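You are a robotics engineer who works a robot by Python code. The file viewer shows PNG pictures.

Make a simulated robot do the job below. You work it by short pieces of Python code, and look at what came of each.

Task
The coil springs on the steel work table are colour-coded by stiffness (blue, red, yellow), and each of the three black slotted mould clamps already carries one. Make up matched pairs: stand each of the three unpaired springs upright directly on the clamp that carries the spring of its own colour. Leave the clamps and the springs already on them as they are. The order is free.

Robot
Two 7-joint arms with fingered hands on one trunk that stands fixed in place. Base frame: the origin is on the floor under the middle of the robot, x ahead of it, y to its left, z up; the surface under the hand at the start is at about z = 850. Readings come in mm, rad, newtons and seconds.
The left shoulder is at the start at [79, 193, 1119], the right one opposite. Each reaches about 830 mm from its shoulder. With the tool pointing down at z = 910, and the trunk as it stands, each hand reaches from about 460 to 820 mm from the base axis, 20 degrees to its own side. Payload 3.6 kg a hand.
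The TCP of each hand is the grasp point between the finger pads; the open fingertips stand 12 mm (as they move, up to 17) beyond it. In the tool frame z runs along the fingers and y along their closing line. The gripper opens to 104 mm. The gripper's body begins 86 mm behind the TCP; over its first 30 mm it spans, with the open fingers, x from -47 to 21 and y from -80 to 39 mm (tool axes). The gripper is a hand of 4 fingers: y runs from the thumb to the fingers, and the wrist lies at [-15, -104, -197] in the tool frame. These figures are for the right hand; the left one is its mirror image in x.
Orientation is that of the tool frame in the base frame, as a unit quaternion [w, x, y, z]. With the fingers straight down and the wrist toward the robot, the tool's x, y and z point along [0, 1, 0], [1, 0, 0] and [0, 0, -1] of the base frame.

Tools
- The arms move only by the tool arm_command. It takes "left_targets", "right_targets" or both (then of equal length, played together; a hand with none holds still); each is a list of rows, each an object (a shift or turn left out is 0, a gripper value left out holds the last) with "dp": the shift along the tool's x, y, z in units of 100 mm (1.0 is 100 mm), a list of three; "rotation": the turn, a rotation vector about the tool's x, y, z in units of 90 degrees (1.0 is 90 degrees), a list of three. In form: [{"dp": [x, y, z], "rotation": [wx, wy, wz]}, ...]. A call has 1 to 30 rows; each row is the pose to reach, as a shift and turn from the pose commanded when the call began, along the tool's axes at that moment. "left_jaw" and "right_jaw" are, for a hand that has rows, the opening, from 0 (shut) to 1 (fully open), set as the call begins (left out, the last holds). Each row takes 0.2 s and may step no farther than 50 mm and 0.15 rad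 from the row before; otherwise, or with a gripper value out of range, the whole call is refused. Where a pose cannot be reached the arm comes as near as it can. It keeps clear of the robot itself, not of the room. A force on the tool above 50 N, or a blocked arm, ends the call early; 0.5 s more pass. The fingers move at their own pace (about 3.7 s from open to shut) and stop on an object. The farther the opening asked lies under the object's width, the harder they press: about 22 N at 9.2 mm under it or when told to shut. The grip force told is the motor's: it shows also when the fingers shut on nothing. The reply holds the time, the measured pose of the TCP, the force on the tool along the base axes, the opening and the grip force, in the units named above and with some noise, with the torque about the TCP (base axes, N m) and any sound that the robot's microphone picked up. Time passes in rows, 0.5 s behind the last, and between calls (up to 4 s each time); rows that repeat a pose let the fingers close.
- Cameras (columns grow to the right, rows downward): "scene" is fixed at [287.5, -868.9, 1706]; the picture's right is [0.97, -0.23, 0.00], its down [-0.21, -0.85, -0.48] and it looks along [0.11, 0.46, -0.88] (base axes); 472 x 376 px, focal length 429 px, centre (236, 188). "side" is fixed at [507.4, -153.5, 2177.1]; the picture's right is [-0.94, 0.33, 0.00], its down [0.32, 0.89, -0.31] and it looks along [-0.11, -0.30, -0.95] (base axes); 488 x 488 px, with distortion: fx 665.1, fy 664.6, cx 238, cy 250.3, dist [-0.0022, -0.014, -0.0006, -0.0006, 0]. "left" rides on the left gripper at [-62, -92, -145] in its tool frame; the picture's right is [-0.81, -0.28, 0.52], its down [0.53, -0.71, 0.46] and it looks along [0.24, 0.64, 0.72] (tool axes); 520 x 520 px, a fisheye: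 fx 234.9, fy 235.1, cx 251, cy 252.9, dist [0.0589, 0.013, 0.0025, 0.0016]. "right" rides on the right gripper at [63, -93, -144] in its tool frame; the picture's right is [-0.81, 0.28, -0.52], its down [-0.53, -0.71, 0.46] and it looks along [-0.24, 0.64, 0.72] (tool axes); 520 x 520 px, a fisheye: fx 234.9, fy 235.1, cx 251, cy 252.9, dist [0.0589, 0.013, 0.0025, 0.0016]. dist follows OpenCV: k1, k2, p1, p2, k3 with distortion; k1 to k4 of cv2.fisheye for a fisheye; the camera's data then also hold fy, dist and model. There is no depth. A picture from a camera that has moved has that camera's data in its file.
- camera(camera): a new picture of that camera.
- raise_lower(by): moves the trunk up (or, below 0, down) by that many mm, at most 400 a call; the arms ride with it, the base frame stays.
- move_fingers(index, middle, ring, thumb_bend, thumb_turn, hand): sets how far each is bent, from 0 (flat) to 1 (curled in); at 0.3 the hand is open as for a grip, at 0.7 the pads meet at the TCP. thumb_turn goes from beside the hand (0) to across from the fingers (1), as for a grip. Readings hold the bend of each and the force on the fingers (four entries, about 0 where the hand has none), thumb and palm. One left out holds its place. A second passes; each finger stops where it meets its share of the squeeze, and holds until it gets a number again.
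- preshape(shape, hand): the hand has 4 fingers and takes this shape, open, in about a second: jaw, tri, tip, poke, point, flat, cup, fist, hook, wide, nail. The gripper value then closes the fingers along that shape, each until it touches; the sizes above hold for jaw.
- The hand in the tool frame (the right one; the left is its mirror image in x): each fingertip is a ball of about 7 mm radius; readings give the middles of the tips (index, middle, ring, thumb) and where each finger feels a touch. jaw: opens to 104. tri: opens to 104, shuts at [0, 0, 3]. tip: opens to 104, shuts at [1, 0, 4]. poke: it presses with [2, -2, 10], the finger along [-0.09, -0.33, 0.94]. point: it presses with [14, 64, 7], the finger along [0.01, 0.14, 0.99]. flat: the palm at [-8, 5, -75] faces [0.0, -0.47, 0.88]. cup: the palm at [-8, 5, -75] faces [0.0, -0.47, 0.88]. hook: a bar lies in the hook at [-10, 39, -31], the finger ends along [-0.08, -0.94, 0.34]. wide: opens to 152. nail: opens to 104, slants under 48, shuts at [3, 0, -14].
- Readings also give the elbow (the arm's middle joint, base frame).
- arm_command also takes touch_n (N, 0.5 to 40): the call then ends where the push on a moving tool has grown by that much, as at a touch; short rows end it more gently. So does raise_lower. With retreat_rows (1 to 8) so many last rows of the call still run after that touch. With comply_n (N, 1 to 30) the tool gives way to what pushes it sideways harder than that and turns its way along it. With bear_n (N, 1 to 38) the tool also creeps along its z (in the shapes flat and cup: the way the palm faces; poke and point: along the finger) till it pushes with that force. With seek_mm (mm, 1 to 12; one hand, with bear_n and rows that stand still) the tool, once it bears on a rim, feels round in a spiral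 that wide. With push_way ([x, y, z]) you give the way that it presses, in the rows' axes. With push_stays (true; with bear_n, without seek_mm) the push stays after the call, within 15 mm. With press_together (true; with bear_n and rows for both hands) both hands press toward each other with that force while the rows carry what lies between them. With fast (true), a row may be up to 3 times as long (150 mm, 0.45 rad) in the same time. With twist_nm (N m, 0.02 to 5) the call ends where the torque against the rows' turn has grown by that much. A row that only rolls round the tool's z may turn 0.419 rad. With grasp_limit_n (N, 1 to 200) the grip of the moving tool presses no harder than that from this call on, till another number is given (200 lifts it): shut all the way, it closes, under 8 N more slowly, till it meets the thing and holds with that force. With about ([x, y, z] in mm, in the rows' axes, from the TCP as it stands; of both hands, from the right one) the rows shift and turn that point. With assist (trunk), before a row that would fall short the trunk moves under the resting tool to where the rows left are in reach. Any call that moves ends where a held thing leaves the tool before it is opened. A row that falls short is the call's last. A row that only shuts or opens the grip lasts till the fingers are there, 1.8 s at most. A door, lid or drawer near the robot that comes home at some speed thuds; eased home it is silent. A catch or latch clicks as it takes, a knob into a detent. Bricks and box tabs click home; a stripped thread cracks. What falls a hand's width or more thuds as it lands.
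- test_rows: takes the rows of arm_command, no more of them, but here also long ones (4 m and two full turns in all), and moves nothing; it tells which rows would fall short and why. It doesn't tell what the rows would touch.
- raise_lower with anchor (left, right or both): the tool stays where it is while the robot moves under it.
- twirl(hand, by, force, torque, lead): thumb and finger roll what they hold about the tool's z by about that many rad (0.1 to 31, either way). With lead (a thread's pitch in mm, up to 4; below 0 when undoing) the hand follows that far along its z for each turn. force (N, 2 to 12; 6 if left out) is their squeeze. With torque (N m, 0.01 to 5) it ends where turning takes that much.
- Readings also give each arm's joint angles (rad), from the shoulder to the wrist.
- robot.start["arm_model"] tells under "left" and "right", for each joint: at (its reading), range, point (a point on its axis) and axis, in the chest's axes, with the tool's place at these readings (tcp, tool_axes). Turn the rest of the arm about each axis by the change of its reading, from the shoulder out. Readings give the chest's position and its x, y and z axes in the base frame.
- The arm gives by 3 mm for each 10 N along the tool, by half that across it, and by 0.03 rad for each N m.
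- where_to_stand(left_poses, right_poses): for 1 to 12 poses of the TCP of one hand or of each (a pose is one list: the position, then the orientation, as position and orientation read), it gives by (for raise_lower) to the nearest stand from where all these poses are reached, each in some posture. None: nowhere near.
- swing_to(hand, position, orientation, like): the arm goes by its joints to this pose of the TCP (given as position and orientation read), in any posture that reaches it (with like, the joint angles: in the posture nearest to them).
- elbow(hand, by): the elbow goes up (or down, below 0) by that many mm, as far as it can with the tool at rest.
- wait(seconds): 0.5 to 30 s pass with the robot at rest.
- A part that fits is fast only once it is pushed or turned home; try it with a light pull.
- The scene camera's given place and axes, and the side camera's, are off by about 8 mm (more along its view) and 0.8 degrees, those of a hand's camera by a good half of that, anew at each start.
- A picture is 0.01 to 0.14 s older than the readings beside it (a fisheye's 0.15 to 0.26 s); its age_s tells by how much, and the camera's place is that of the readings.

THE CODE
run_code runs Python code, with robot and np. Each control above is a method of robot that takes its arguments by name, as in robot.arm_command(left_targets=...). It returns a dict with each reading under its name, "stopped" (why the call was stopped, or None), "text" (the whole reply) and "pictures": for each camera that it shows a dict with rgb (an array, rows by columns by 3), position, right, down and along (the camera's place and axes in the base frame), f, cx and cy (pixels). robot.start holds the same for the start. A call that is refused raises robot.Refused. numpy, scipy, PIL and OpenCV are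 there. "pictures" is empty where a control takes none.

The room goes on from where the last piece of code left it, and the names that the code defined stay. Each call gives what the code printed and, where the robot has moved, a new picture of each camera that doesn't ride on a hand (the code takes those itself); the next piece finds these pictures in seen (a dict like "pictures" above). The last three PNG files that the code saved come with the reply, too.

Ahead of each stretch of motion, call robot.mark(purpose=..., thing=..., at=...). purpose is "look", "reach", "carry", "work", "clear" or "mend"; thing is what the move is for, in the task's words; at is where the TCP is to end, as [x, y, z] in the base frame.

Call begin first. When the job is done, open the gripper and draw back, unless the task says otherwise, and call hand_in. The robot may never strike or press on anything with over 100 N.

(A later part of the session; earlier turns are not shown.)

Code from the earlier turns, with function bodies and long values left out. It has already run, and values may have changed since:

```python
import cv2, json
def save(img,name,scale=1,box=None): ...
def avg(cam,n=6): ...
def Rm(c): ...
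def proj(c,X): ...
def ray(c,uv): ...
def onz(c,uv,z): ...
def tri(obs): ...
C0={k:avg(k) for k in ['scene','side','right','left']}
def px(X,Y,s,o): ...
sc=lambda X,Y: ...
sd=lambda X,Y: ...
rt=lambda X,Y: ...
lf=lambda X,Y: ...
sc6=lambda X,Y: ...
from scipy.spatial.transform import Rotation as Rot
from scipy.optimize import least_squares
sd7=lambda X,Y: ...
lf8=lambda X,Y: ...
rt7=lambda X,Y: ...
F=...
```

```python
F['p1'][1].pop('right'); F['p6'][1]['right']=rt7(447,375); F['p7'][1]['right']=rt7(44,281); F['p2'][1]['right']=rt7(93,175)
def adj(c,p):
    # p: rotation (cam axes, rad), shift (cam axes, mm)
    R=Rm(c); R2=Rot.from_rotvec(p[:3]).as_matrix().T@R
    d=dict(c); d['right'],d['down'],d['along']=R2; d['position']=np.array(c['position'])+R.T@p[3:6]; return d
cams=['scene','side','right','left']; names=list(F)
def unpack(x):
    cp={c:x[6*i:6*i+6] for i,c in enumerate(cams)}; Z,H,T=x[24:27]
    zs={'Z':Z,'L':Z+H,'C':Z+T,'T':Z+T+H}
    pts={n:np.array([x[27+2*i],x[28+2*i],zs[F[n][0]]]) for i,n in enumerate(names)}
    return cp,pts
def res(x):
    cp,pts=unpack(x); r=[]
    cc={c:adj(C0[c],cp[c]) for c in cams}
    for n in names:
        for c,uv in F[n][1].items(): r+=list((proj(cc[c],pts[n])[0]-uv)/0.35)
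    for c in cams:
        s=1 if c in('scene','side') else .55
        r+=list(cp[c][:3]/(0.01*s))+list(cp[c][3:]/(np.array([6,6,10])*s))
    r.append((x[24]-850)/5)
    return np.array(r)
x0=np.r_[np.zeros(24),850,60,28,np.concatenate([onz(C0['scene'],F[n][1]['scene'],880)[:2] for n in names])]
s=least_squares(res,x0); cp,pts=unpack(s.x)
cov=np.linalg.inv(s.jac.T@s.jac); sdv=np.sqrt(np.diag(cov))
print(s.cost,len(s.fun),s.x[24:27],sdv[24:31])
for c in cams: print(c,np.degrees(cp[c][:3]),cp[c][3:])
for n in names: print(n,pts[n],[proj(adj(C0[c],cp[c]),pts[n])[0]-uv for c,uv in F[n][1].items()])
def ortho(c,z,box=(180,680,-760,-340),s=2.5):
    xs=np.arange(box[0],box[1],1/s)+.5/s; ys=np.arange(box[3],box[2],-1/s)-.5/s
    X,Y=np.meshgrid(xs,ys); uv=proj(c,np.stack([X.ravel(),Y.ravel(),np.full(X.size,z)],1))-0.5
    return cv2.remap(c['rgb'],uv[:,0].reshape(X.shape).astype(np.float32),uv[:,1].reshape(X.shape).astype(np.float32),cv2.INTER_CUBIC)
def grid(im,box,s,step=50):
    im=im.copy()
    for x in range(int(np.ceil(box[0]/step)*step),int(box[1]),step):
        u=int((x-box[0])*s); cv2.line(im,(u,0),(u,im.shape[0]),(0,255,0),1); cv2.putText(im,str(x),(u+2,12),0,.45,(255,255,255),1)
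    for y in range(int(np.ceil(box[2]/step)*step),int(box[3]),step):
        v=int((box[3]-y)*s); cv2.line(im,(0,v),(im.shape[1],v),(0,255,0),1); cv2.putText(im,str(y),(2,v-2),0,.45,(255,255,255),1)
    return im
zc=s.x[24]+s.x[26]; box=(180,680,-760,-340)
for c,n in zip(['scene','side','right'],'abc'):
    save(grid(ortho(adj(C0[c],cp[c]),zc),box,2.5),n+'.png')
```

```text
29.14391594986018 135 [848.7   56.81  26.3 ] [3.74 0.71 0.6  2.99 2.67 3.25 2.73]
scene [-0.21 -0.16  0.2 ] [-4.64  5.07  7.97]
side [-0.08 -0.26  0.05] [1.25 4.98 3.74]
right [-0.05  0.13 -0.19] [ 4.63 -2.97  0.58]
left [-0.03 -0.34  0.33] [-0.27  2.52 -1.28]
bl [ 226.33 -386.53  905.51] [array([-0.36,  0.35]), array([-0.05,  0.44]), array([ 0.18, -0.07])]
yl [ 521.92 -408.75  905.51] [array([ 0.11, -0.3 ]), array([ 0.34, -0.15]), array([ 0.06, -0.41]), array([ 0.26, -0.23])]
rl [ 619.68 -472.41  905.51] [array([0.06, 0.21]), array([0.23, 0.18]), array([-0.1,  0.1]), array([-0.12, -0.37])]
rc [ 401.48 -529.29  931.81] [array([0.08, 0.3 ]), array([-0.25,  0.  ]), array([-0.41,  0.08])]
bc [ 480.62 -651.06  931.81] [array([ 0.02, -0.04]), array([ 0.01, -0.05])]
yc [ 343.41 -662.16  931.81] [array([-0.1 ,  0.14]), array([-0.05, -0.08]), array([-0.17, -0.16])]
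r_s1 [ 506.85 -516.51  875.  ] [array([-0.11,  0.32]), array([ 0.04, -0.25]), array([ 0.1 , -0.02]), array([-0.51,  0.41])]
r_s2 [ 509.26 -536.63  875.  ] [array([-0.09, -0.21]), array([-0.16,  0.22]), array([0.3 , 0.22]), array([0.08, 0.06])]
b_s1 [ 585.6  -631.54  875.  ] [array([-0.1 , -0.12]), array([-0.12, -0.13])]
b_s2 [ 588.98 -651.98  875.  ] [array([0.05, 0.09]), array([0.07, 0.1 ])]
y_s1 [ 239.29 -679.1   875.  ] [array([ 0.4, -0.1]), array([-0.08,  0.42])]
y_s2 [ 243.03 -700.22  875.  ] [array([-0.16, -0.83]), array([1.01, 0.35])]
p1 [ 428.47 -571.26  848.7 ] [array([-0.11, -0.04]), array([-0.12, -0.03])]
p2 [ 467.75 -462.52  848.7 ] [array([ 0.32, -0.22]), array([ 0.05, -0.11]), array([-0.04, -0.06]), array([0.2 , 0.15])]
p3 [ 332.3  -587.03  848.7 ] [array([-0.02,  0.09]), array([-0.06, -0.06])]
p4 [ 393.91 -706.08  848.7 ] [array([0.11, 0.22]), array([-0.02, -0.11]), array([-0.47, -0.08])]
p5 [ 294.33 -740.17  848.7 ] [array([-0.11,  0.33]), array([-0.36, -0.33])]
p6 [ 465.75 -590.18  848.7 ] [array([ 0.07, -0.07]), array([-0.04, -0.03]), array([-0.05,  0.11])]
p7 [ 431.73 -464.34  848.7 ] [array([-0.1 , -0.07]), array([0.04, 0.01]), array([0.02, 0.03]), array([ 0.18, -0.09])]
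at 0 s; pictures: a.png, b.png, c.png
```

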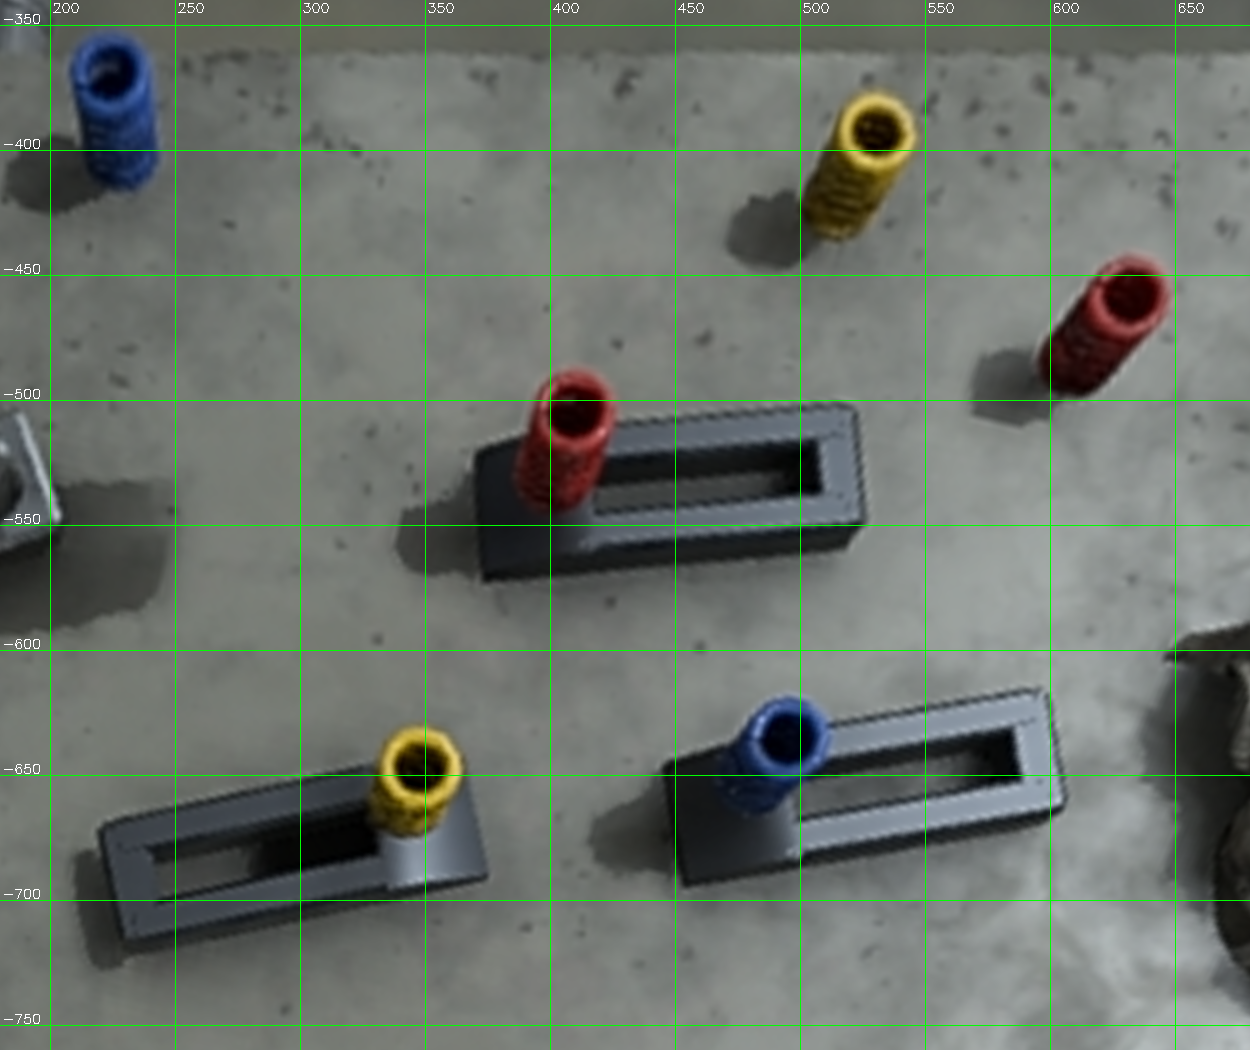

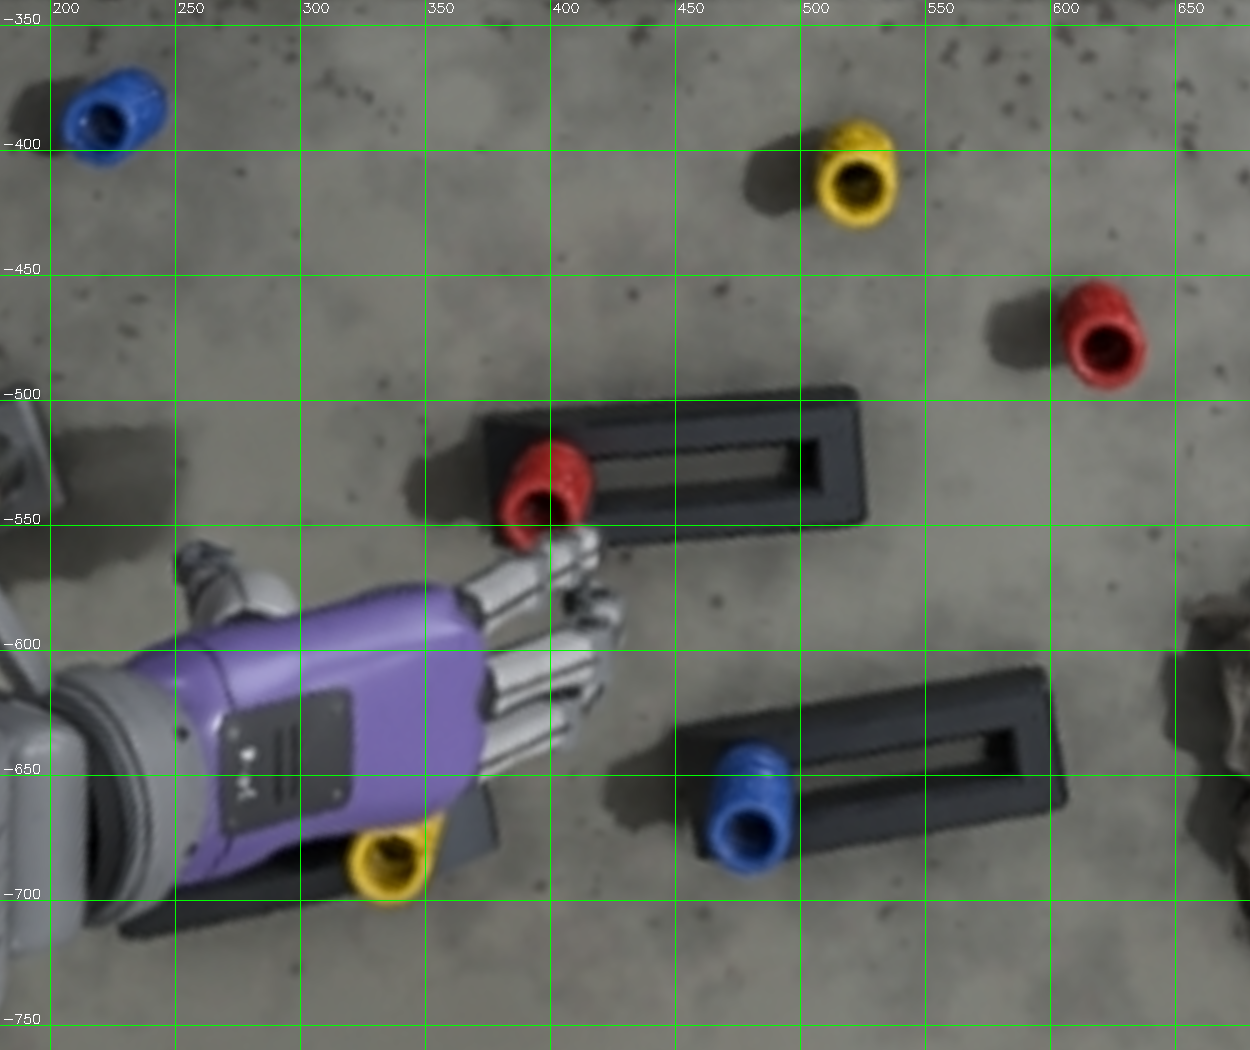

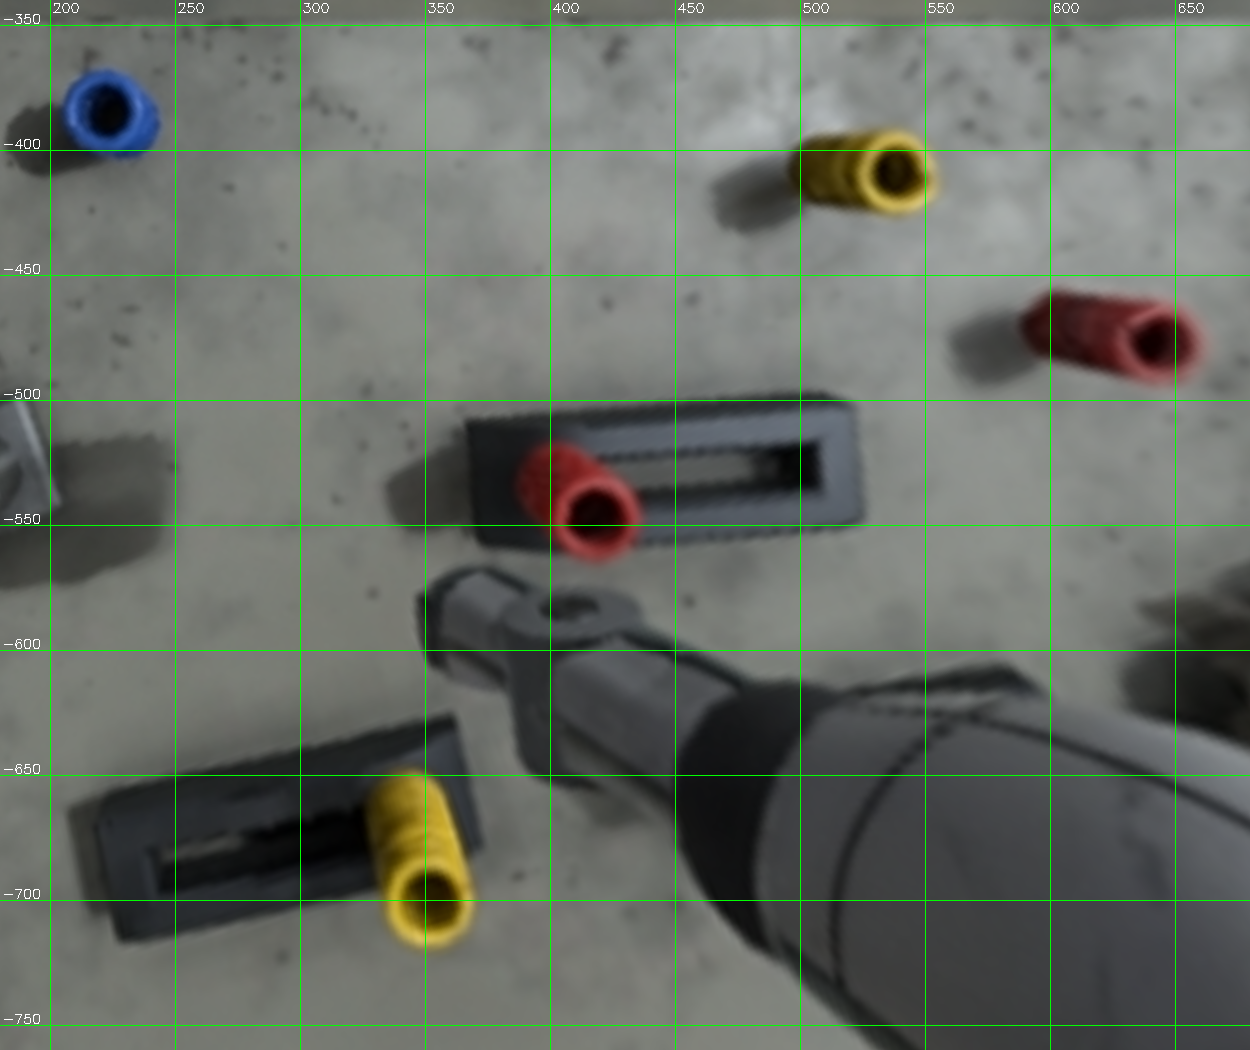

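```python
def Ryaw(deg):
    a=np.radians(deg); return np.array([[-np.sin(a),np.cos(a),0],[np.cos(a),np.sin(a),0],[0,0,-1.]]).T
def q2R(q): return Rot.from_quat([q[1],q[2],q[3],q[0]]).as_matrix()
def R2q(R):
    q=Rot.from_matrix(R).as_quat(); return [float(q[3]),float(q[0]),float(q[1]),float(q[2])]
cmd={'p':np.array(robot.start['right_position'],float),'R':Ryaw(0)}
def mkrows(poses,base=None):
    b=base or cmd
    return [{'dp':[float(v) for v in b['R'].T@(np.array(p)-b['p'])/100],'rotation':[float(v) for v in Rot.from_matrix(b['R'].T@R).as_rotvec()/(np.pi/2)]} for p,R in poses]
for yaw in [20,0,-20,-40,-60]:
    r=robot.test_rows(right_targets=mkrows([([226,-386,980],Ryaw(yaw)),([226,-386,888],Ryaw(yaw))]))
    print(yaw,r['text'])
```

```text
20 every row is in reach
right fingertips at the last pose, as now bent (base frame): [[279.0, -360.0, 886.0], [286.0, -376.0, 885.0], [291.0, -392.0, 889.0], [171.0, -406.0, 887.0]]
0 right hand would fall short: row 1, 2 (row 1: joint 4 at its end (1 is at the shoulder); short by 32.0 mm and 0.0 rad; the last pose is in reach with the trunk moved by 100.0 mm; with assist the robot looks for a place from which the rows are in reach)
right fingertips at the last pose, as now bent (base frame): [[284.0, -380.0, 886.0], [285.0, -397.0, 885.0], [285.0, -414.0, 889.0], [167.0, -386.0, 887.0]]
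-20 right hand would fall short: row 1, 2 (row 1: joint 4 at its end (1 is at the shoulder); short by 63.0 mm and 0.087 rad; the last pose is in reach with the trunk moved by 150.0 mm; with assist the robot looks for a place from which the rows are in reach)
right fingertips at the last pose, as now bent (base frame): [[283.0, -400.0, 886.0], [278.0, -416.0, 885.0], [272.0, -432.0, 889.0], [171.0, -365.0, 887.0]]
-40 right hand would fall short: row 1, 2 (row 1: joint 4 at its end (1 is at the shoulder); short by 83.0 mm and 0.227 rad; the last pose is in reach with the trunk moved by 150.0 mm; with assist the robot looks for a place from which the rows are in reach)
right fingertips at the last pose, as now bent (base frame): [[275.0, -418.0, 886.0], [265.0, -432.0, 885.0], [254.0, -445.0, 889.0], [181.0, -348.0, 887.0]]
-60 right hand would fall short: row 1, 2 (row 1: joint 4 at its end (1 is at the shoulder); short by 94.0 mm and 0.384 rad; the last pose is in reach with the trunk moved by 150.0 mm; with assist the robot looks for a place from which the rows are in reach)
right fingertips at the last pose, as now bent (base frame): [[261.0, -433.0, 886.0], [246.0, -442.0, 885.0], [232.0, -451.0, 889.0], [197.0, -335.0, 887.0]]
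at 0 s; pictures: scene, side
```

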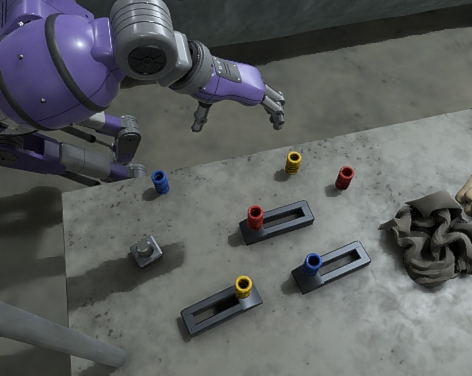

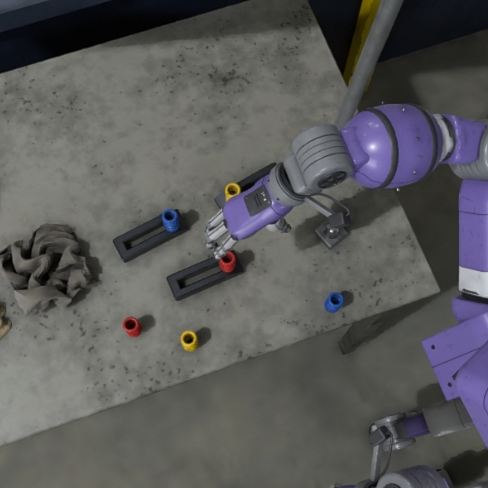

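```python
CS={c:adj(C0[c],cp[c]) for c in cams}
save(C0['scene']['rgb'],'a.png',4,(0,170,240,376))
save(C0['side']['rgb'],'b.png',4,(260,0,488,260))
for yaw in [20,30,40,50]:
    r=robot.test_rows(right_targets=mkrows([([300,-430,1050],Ryaw(yaw/2)),([226,-386,1000],Ryaw(yaw)),([226,-386,940],Ryaw(yaw)),([226,-386,880],Ryaw(yaw))]))
    print(yaw,r['text'].split('\n')[0])
tour=[([226,-386,980],30),([226,-386,888],30),([226,-386,1000],30),([587,-642,1000],-10),([587,-642,912],-10),([587,-642,980],-10),([620,-472,980],-10),([620,-472,888],-10),([620,-472,980],-10),([508,-526,980],-10),([508,-526,912],-10),([508,-526,980],-10),([522,-409,980],-20),([522,-409,888],-20),([522,-409,1000],-20),([241,-690,1000],-60),([241,-690,912],-60),([241,-690,1050],-60)]
print(robot.test_rows(right_targets=mkrows([(p,Ryaw(y)) for p,y in tour]))['text'])
```

```text
20 every row is in reach
30 every row is in reach
40 every row is in reach
50 every row is in reach
right hand would fall short: row 4, 6 (row 4: the arm is stretched; short by 4.0 mm and 0.0 rad; another posture of the arm reaches the last pose; with assist the robot looks for a place from which the rows are in reach)
right fingertips at the last pose, as now bent (base frame): [[276.0, -737.0, 1048.0], [261.0, -746.0, 1047.0], [247.0, -755.0, 1051.0], [212.0, -639.0, 1049.0]]
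at 0 s; pictures: scene, side, a.png, b.png
```

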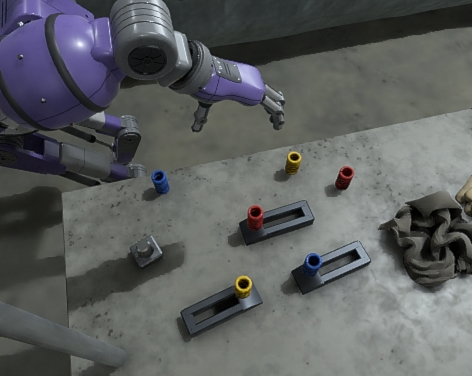

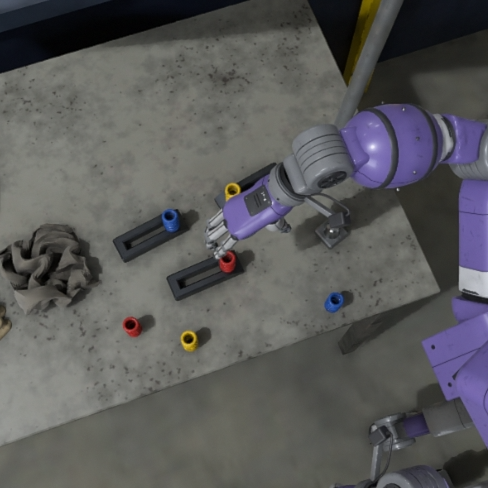

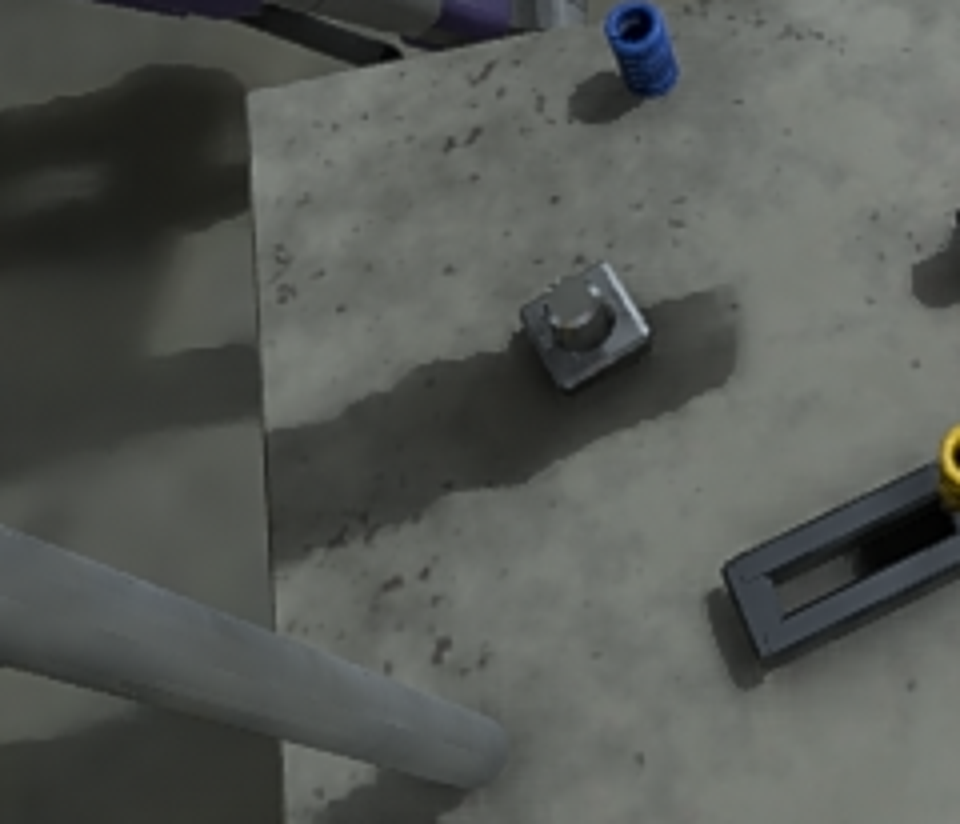

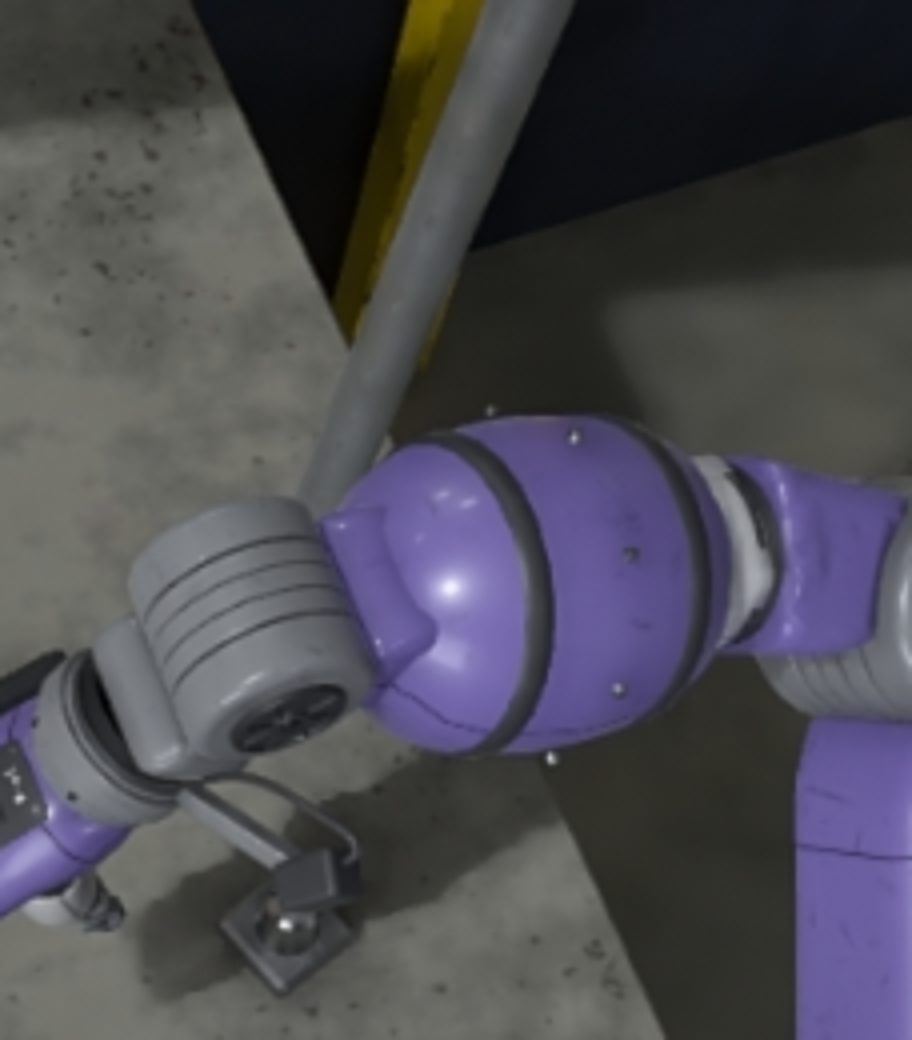

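```python
pole=onz(CS['scene'],(117.5,357.5),849); print(pole, proj(CS['scene'],[pole+[0,0,300],pole+[0,0,400]]),proj(CS['side'],[pole+[0,0,100],pole+[0,0,400]]))
print('block',onz(CS['scene'],(575/4,170+305/4),890))
AM=robot.start['arm_model']['right']
def fk(q,chest=None):
    cpn=np.array((chest or robot.start)['chest position']); ca=np.array((chest or robot.start)['chest axes']).T
    pt=np.array(AM['point'],float); ax=np.array(AM['axis'],float); t=np.array(AM['tcp'],float); T=np.array(AM['tool_axes'],float).T
    for i in range(7):
        R=Rot.from_rotvec(ax[i]/np.linalg.norm(ax[i])*(q[i]-AM['at'][i])).as_matrix(); o=pt[i].copy()
        pt[i+1:]=(pt[i+1:]-o)@R.T+o; ax[i+1:]=ax[i+1:]@R.T; t=R@(t-o)+o; T=R@T
    return pt@ca.T+cpn, ca@t+cpn, ca@T
print(fk(robot.start['right_joint angles']))
lo,hi=np.array(AM['range']).T
def ik(p,R,q0):
    def f(q):
        _,t,T=fk(q); return np.r_[t-p,300*Rot.from_matrix(T.T@R).as_rotvec(),1.0*(q-q0)]
    s=least_squares(f,np.clip(q0,lo+1e-3,hi-1e-3),bounds=(lo,hi)); return s.x,np.linalg.norm(s.fun[:6])
tour=[([300,-430,1050],15),([226,-386,980],30),([226,-386,888],30),([226,-386,980],30),([400,-520,1000],0),([587,-642,980],-25),([587,-642,912],-25),([587,-642,980],-25),([620,-472,980],-20),([620,-472,888],-20),([620,-472,950],-20),([508,-526,950],-20),([508,-526,912],-20),([508,-526,980],-20),([522,-409,960],-20),([522,-409,888],-20),([522,-409,1000],-20),([380,-550,1000],-40),([241,-690,1000],-70),([241,-690,912],-70),([241,-690,1050],-70)]
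q=np.array(robot.start['right_joint angles'])
for p,y in tour:
    q,e=ik(np.array(p),Ryaw(y),q); pt=fk(q)[0]; print(p,y,q,round(e,1),pt[3],pt[5])
print(robot.test_rows(right_targets=mkrows([(p,Ryaw(y)) for p,y in tour]))['text'])
```

```text
[  89.48 -719.13  849.  ] [[ 57.45 327.09]
 [ 21.49 308.89]] [[339.48 124.63]
 [365.16  34.33]]
block [ 172.19 -530.58  890.  ]
(array([[  79.64, -124.2 , 1119.14],
       [  79.64, -192.2 , 1119.14],
       [  47.84, -269.95, 1160.37],
       [   0.08, -456.43, 1267.62],
       [  82.89, -483.2 , 1309.66],
       [ 269.82, -487.48, 1367.91],
       [ 303.02, -487.55, 1324.07]]), array([ 374.78, -472.77, 1170.86]), array([[ 0.,  1.,  0.],
       [ 1., -0., -0.],
       [-0.,  0., -1.]]))
[300, -430, 1050] 15 [ 1.62  2.32 -0.92  2.18  2.21 -0.98 -0.35] 0.0 [ -83.77 -436.16 1228.58] [ 202.91 -471.5  1247.27]
[226, -386, 980] 30 [ 1.85  2.5  -1.27  2.4   2.23 -0.99 -0.73] 0.0 [-142.08 -402.29 1189.12] [ 142.96 -451.21 1177.27]
[226, -386, 888] 30 [ 1.84  2.43 -1.63  2.41  2.01 -0.73 -0.81] 0.0 [-129.4  -418.22 1177.56] [ 142.96 -451.22 1085.27]
[226, -386, 980] 30 [ 1.85  2.5  -1.27  2.4   2.24 -0.98 -0.74] 0.0 [-141.95 -401.91 1190.65] [ 142.96 -451.22 1177.26]
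[400, -520, 1000] 0 [ 1.62  1.93 -0.99  1.83  1.8  -0.98 -0.06] 0.0 [   9.99 -492.53 1175.23] [ 295.46 -534.97 1197.26]
[587, -642, 980] -25 [ 2.1   1.1  -1.19  0.66  1.3  -1.13 -0.04] 0.0 [ 246.13 -457.59 1125.85] [ 485.91 -611.36 1177.25]
[587, -642, 912] -25 [ 1.92  1.12 -1.19  0.7   1.37 -0.99 -0.01] 0.0 [ 238.66 -461.38 1097.81] [ 485.94 -611.39 1109.26]
[587, -642, 980] -25 [ 2.1   1.1  -1.19  0.66  1.3  -1.13 -0.04] 0.0 [ 246.14 -457.58 1126.03] [ 485.93 -611.38 1177.26]
[620, -472, 980] -20 [ 2.03  1.14 -1.24  1.31  1.16 -1.23  0.52] 0.0 [ 234.52 -464.57 1114.22] [ 516.66 -450.33 1177.26]
[620, -472, 888] -20 [ 1.85  1.16 -1.29  1.33  1.11 -1.02  0.6 ] 0.0 [ 227.66 -466.52 1086.91] [ 516.65 -450.32 1085.26]
[620, -472, 950] -20 [ 1.97  1.15 -1.25  1.33  1.14 -1.17  0.55] 0.0 [ 230.73 -466.38 1105.13] [ 516.65 -450.32 1147.26]
[508, -526, 950] -20 [ 1.93  1.55 -1.29  1.64  1.27 -1.09  0.51] 0.0 [ 116.47 -503.39 1120.29] [ 404.65 -504.32 1147.26]
[508, -526, 912] -20 [ 1.87  1.55 -1.34  1.65  1.24 -0.97  0.55] 0.0 [ 115.3  -503.52 1116.65] [ 404.65 -504.32 1109.26]
[508, -526, 980] -20 [ 1.98  1.53 -1.24  1.63  1.29 -1.18  0.48] 0.0 [ 120.36 -502.89 1122.87] [ 404.65 -504.32 1177.26]
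[522, -409, 960] -20 [ 1.96  1.42 -1.27  1.92  1.11 -1.28  0.88] 0.0 [ 153.87 -496.63 1115.73] [ 418.65 -387.33 1157.26]
[522, -409, 888] -20 [ 1.83  1.43 -1.36  1.92  0.98 -1.11  0.98] 0.0 [ 151.38 -496.86 1103.97] [ 418.65 -387.33 1085.26]
[522, -409, 1000] -20 [ 2.03  1.4  -1.22  1.89  1.16 -1.39  0.83] 0.0 [ 160.66 -494.9  1122.07] [ 418.65 -387.32 1197.26]
[380, -550, 1000] -40 [ 2.07  1.89 -1.27  1.99  1.22 -1.34  0.81] 0.0 [   8.45 -497.12 1131.45] [ 290.3  -494.28 1197.26]
[241, -690, 1000] -70 [ 2.07  2.13 -1.3   1.76  1.15 -1.36  0.86] 0.0 [ -61.94 -471.34 1134.39] [ 191.17 -596.9  1197.26]
[241, -690, 912] -70 [ 2.09  2.15 -1.59  1.8   1.05 -1.13  1.  ] 0.0 [ -67.95 -468.61 1122.54] [ 191.17 -596.9  1109.27]
[241, -690, 1050] -70 [ 2.06  2.08 -1.13  1.71  1.18 -1.5   0.79] 0.0 [ -49.37 -477.03 1139.78] [ 191.17 -596.89 1247.26]
every row is in reach
right fingertips at the last pose, as now bent (base frame): [[267.0, -742.0, 1048.0], [251.0, -749.0, 1047.0], [235.0, -755.0, 1051.0], [221.0, -634.0, 1049.0]]
at 0 s; pictures: scene, side
```

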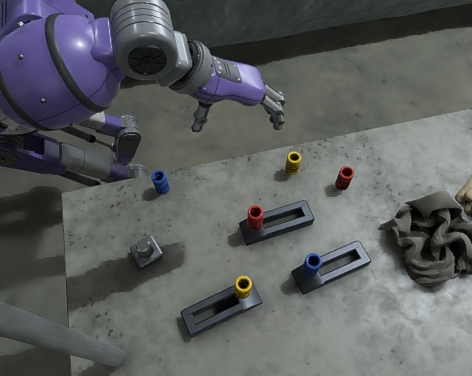

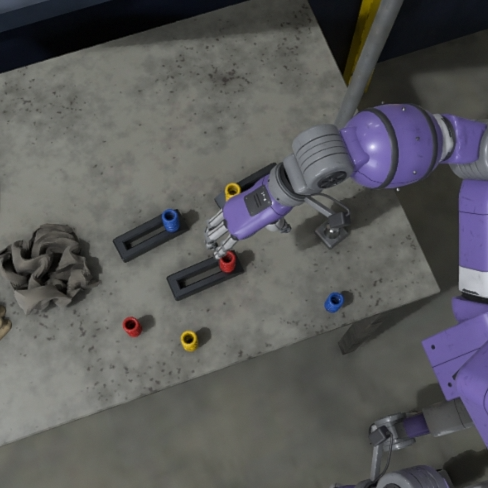

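```python
cmd['yaw']=0.
def bez(P,n=400):
    P=[np.array(p,float) for p in P]; t=np.linspace(0,1,n)[:,None]
    Q=[np.tile(p,(n,1)) for p in P]
    while len(Q)>1: Q=[(1-t)*a+t*b for a,b in zip(Q[:-1],Q[1:])]
    return Q[0]
def timed(curve,y0,y1,vmax=44,acc=14,ys=(0,1),amax=7.5):
    s=np.r_[0,np.cumsum(np.linalg.norm(np.diff(curve,axis=0),axis=1))]; L=s[-1]
    for n in range(1,31):
        k=np.arange(n)+.5; v=np.minimum(np.minimum(k*acc,(n-k)*acc),vmax)
        if v.sum()<L: continue
        d=np.cumsum(v)*L/v.sum()
        u=np.clip((d/max(L,1e-9)-ys[0])/(ys[1]-ys[0]),0,1); yy=y0+(y1-y0)*u
        if np.max(np.abs(np.diff(np.r_[y0,yy])))<=amax: break
    else: raise ValueError('too long')
    return [(np.array([np.interp(x,s,curve[:,j]) for j in range(3)]),y) for x,y in zip(d,yy)]
LOG=[]
def show(r):
    print('t',r['t'],'stopped',r['stopped'],'pos',r['right_position'],'rot err deg',np.degrees(Rot.from_matrix(q2R(r['right_orientation'])@cmd['R'].T).as_rotvec()))
    for k in ['contact_force','moment','finger_gap','gripper_force','bend','finger forces','fingertips','joint angles','elbow']: print(' ',k,r['right_'+k])
    for k in r:
        if k not in robot.start: print(' ',k,r[k])
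def go(path,**kw):
    poses=[(p,Ryaw(y)) for p,y in path]
    r=robot.arm_command(right_targets=mkrows(poses),**kw); LOG.append(r)
    cmd['p']=np.array(path[-1][0],float); cmd['yaw']=path[-1][1]; cmd['R']=poses[-1][1]
    show(r); return r
def test(path): 
    t=robot.test_rows(right_targets=mkrows([(p,Ryaw(y)) for p,y in path]))['text'].split('\n')[0]; print(len(path),t); return t.startswith('every')
def tcp_for(c,yaw,z,off=(-2.5,0)):
    p=np.array([c[0],c[1],0.])-Ryaw(yaw)@np.array([off[0],off[1],0]); p[2]=z; return p
g=tcp_for(pts['bl'],27,955)
path=timed(bez([cmd['p'],g+[0,0,90],g]),0,27,ys=(0,.8))
if test(path):
    robot.mark(purpose='reach',thing='unpaired blue spring',at=[float(g[0]),float(g[1]),893.])
    r=go(path,right_jaw=0.6)
    print(r['text'],r['pictures'].keys())
    C1={k:avg(k,4) for k in ['scene','side','right']}; R1=r
    save(C1['right']['rgb'],'a.png',2)
```

```text
10 every row is in reach
t 2.5 stopped None pos [222.9, -383.9, 955.1] rot err deg [-0.16 -0.04 -0.18]
  contact_force [0.5, 0.5, -0.4]
  moment [-0.01, -0.02, 0.0]
  finger_gap 62.9
  gripper_force 0.0
  bend [0.46, 0.46, 0.46, 0.46, 1.0]
  finger forces [0.0, 0.0, 0.2, 0.1, 0.0, 0.0]
  fingertips [[5.5, 38.2, 4.1], [-10.7, 38.0, 3.9], [-27.2, 39.1, -0.5], [-0.2, -39.2, 3.1]]
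  joint angles [1.965, 2.492, -1.391, 2.447, 2.073, -0.979, -0.625]
  elbow [-149.3, -403.5, 1159.8]
  right joints allow a turn about the tool's z of [0.175, -3.316]
t: 2.5
left_position: [415.6, -62.1, 1080.4]
left_orientation: [0.001, 0.707, 0.707, -0.002]
left_contact_force: [-0.1, 0.5, -0.7]
left_moment: [-0.01, 0.0, 0.0]
left_finger_gap: 103.8
left_gripper_force: 0.0
left_shape: jaw
left_bend: [0.3, 0.3, 0.3, 0.3, 0.97]
left_finger forces: [0.0, 0.1, 0.0, 0.0, 0.0, 0.0]
left_fingertips: [[-6.5, 59.0, 3.1], [11.0, 59.2, 4.2], [28.0, 60.4, 0.8], [0.1, -58.6, 1.3]]
left_joint angles: [2.314, 0.171, -1.189, 2.018, 1.262, -2.011, 1.689]
left_elbow: [381.0, 220.3, 1186.7]
right_position: [222.9, -383.9, 955.1]
right_orientation: [0.001, 0.524, 0.852, -0.001]
right_contact_force: [0.5, 0.5, -0.4]
right_moment: [-0.01, -0.02, 0.0]
right_finger_gap: 62.9
right_gripper_force: 0.0
right_shape: jaw
right_bend: [0.46, 0.46, 0.46, 0.46, 1.0]
right_finger forces: [0.0, 0.0, 0.2, 0.1, 0.0, 0.0]
right_fingertips: [[5.5, 38.2, 4.1], [-10.7, 38.0, 3.9], [-27.2, 39.1, -0.5], [-0.2, -39.2, 3.1]]
right_joint angles: [1.965, 2.492, -1.391, 2.447, 2.073, -0.979, -0.625]
right_elbow: [-149.3, -403.5, 1159.8]
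right joints allow a turn about the tool's z of: [0.175, -3.316]
trunk travel left (down, up): [-351.0, 185.0]
chest position: [62.5, 0.4, 1129.6]
chest axes: [[0.8522, 0.0, -0.5232], [0.0, 1.0, 0.0], [0.5232, 0.0, 0.8522]] dict_keys([])
at 3 s; pictures: scene, side, a.png
```

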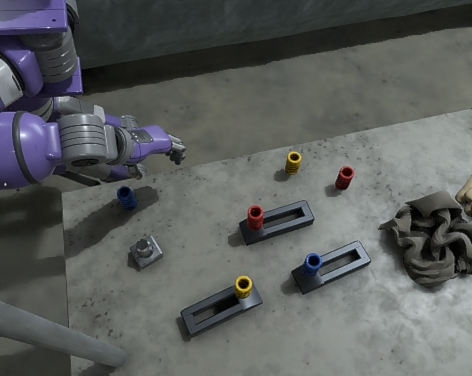

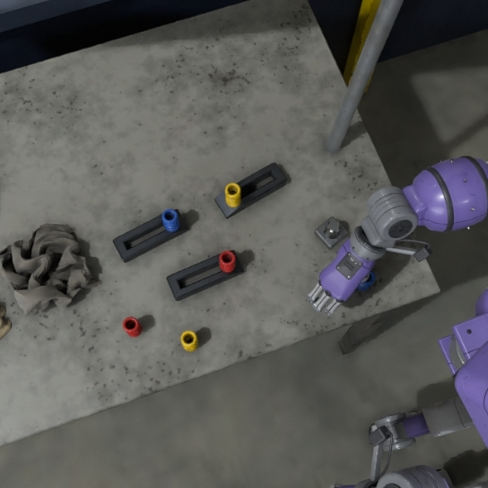

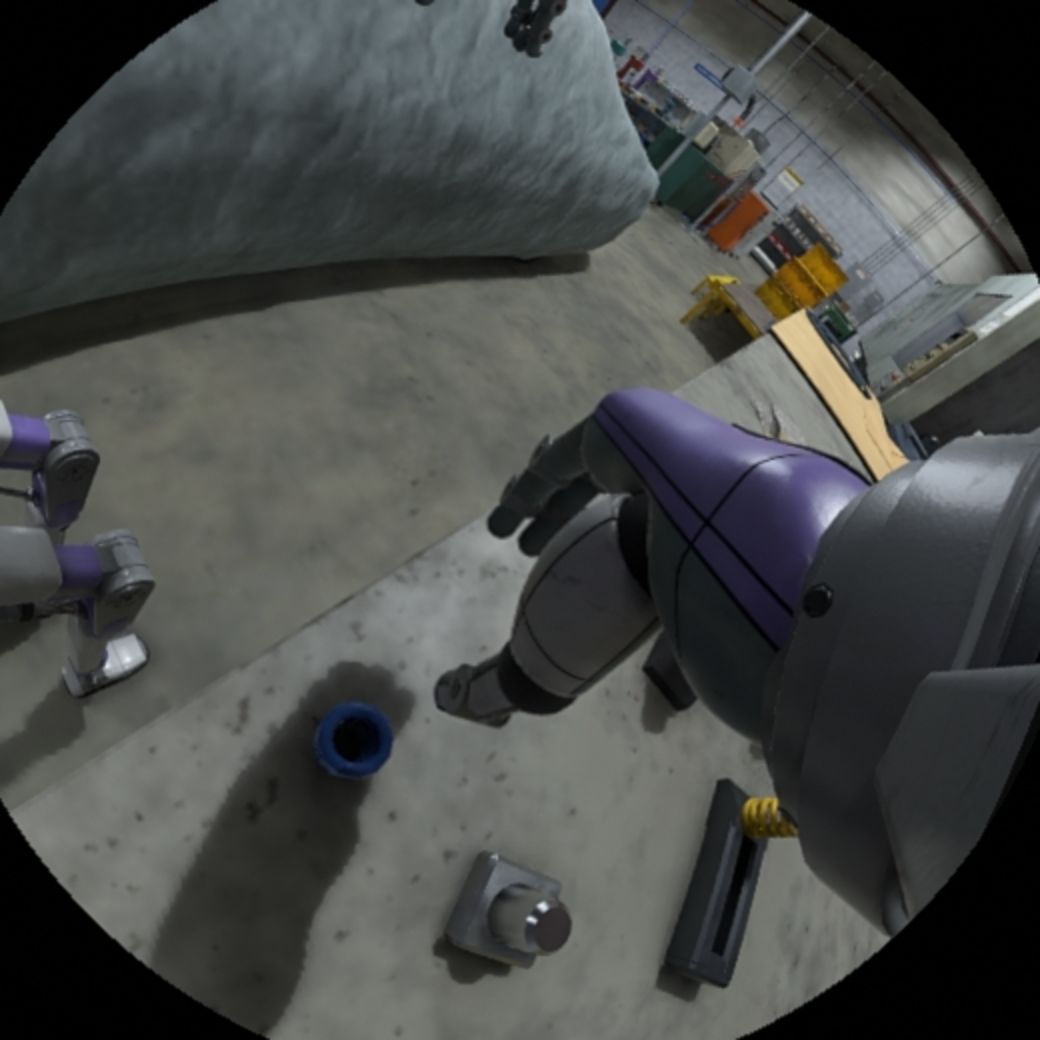

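```python
C1b={k:avg(k,4) for k in ['scene','side','right']}
im=np.hstack([C0['scene']['rgb'][120:280,90:210],C1['scene']['rgb'][120:280,90:210],C1b['scene']['rgb'][120:280,90:210]])
save(im,'a.png',4)
save(C1b['right']['rgb'],'b.png',4,(110,240,410,510))
save(C1b['side']['rgb'],'c.png',6,(205,150,400,325))
for k in C1: print(k,np.abs(C1[k]['rgb'].astype(int)-C1b[k]['rgb']).max())
print(C1b['right']['position'],C1['right']['position'],cmd['p'])
```

```text
scene 30
side 3
right 5
[ 112.1 -368.3 1098.6] [ 112.1 -368.3 1098.6] [ 225.19 -384.3   955.  ]
at 3 s; pictures: a.png, b.png, c.png
```

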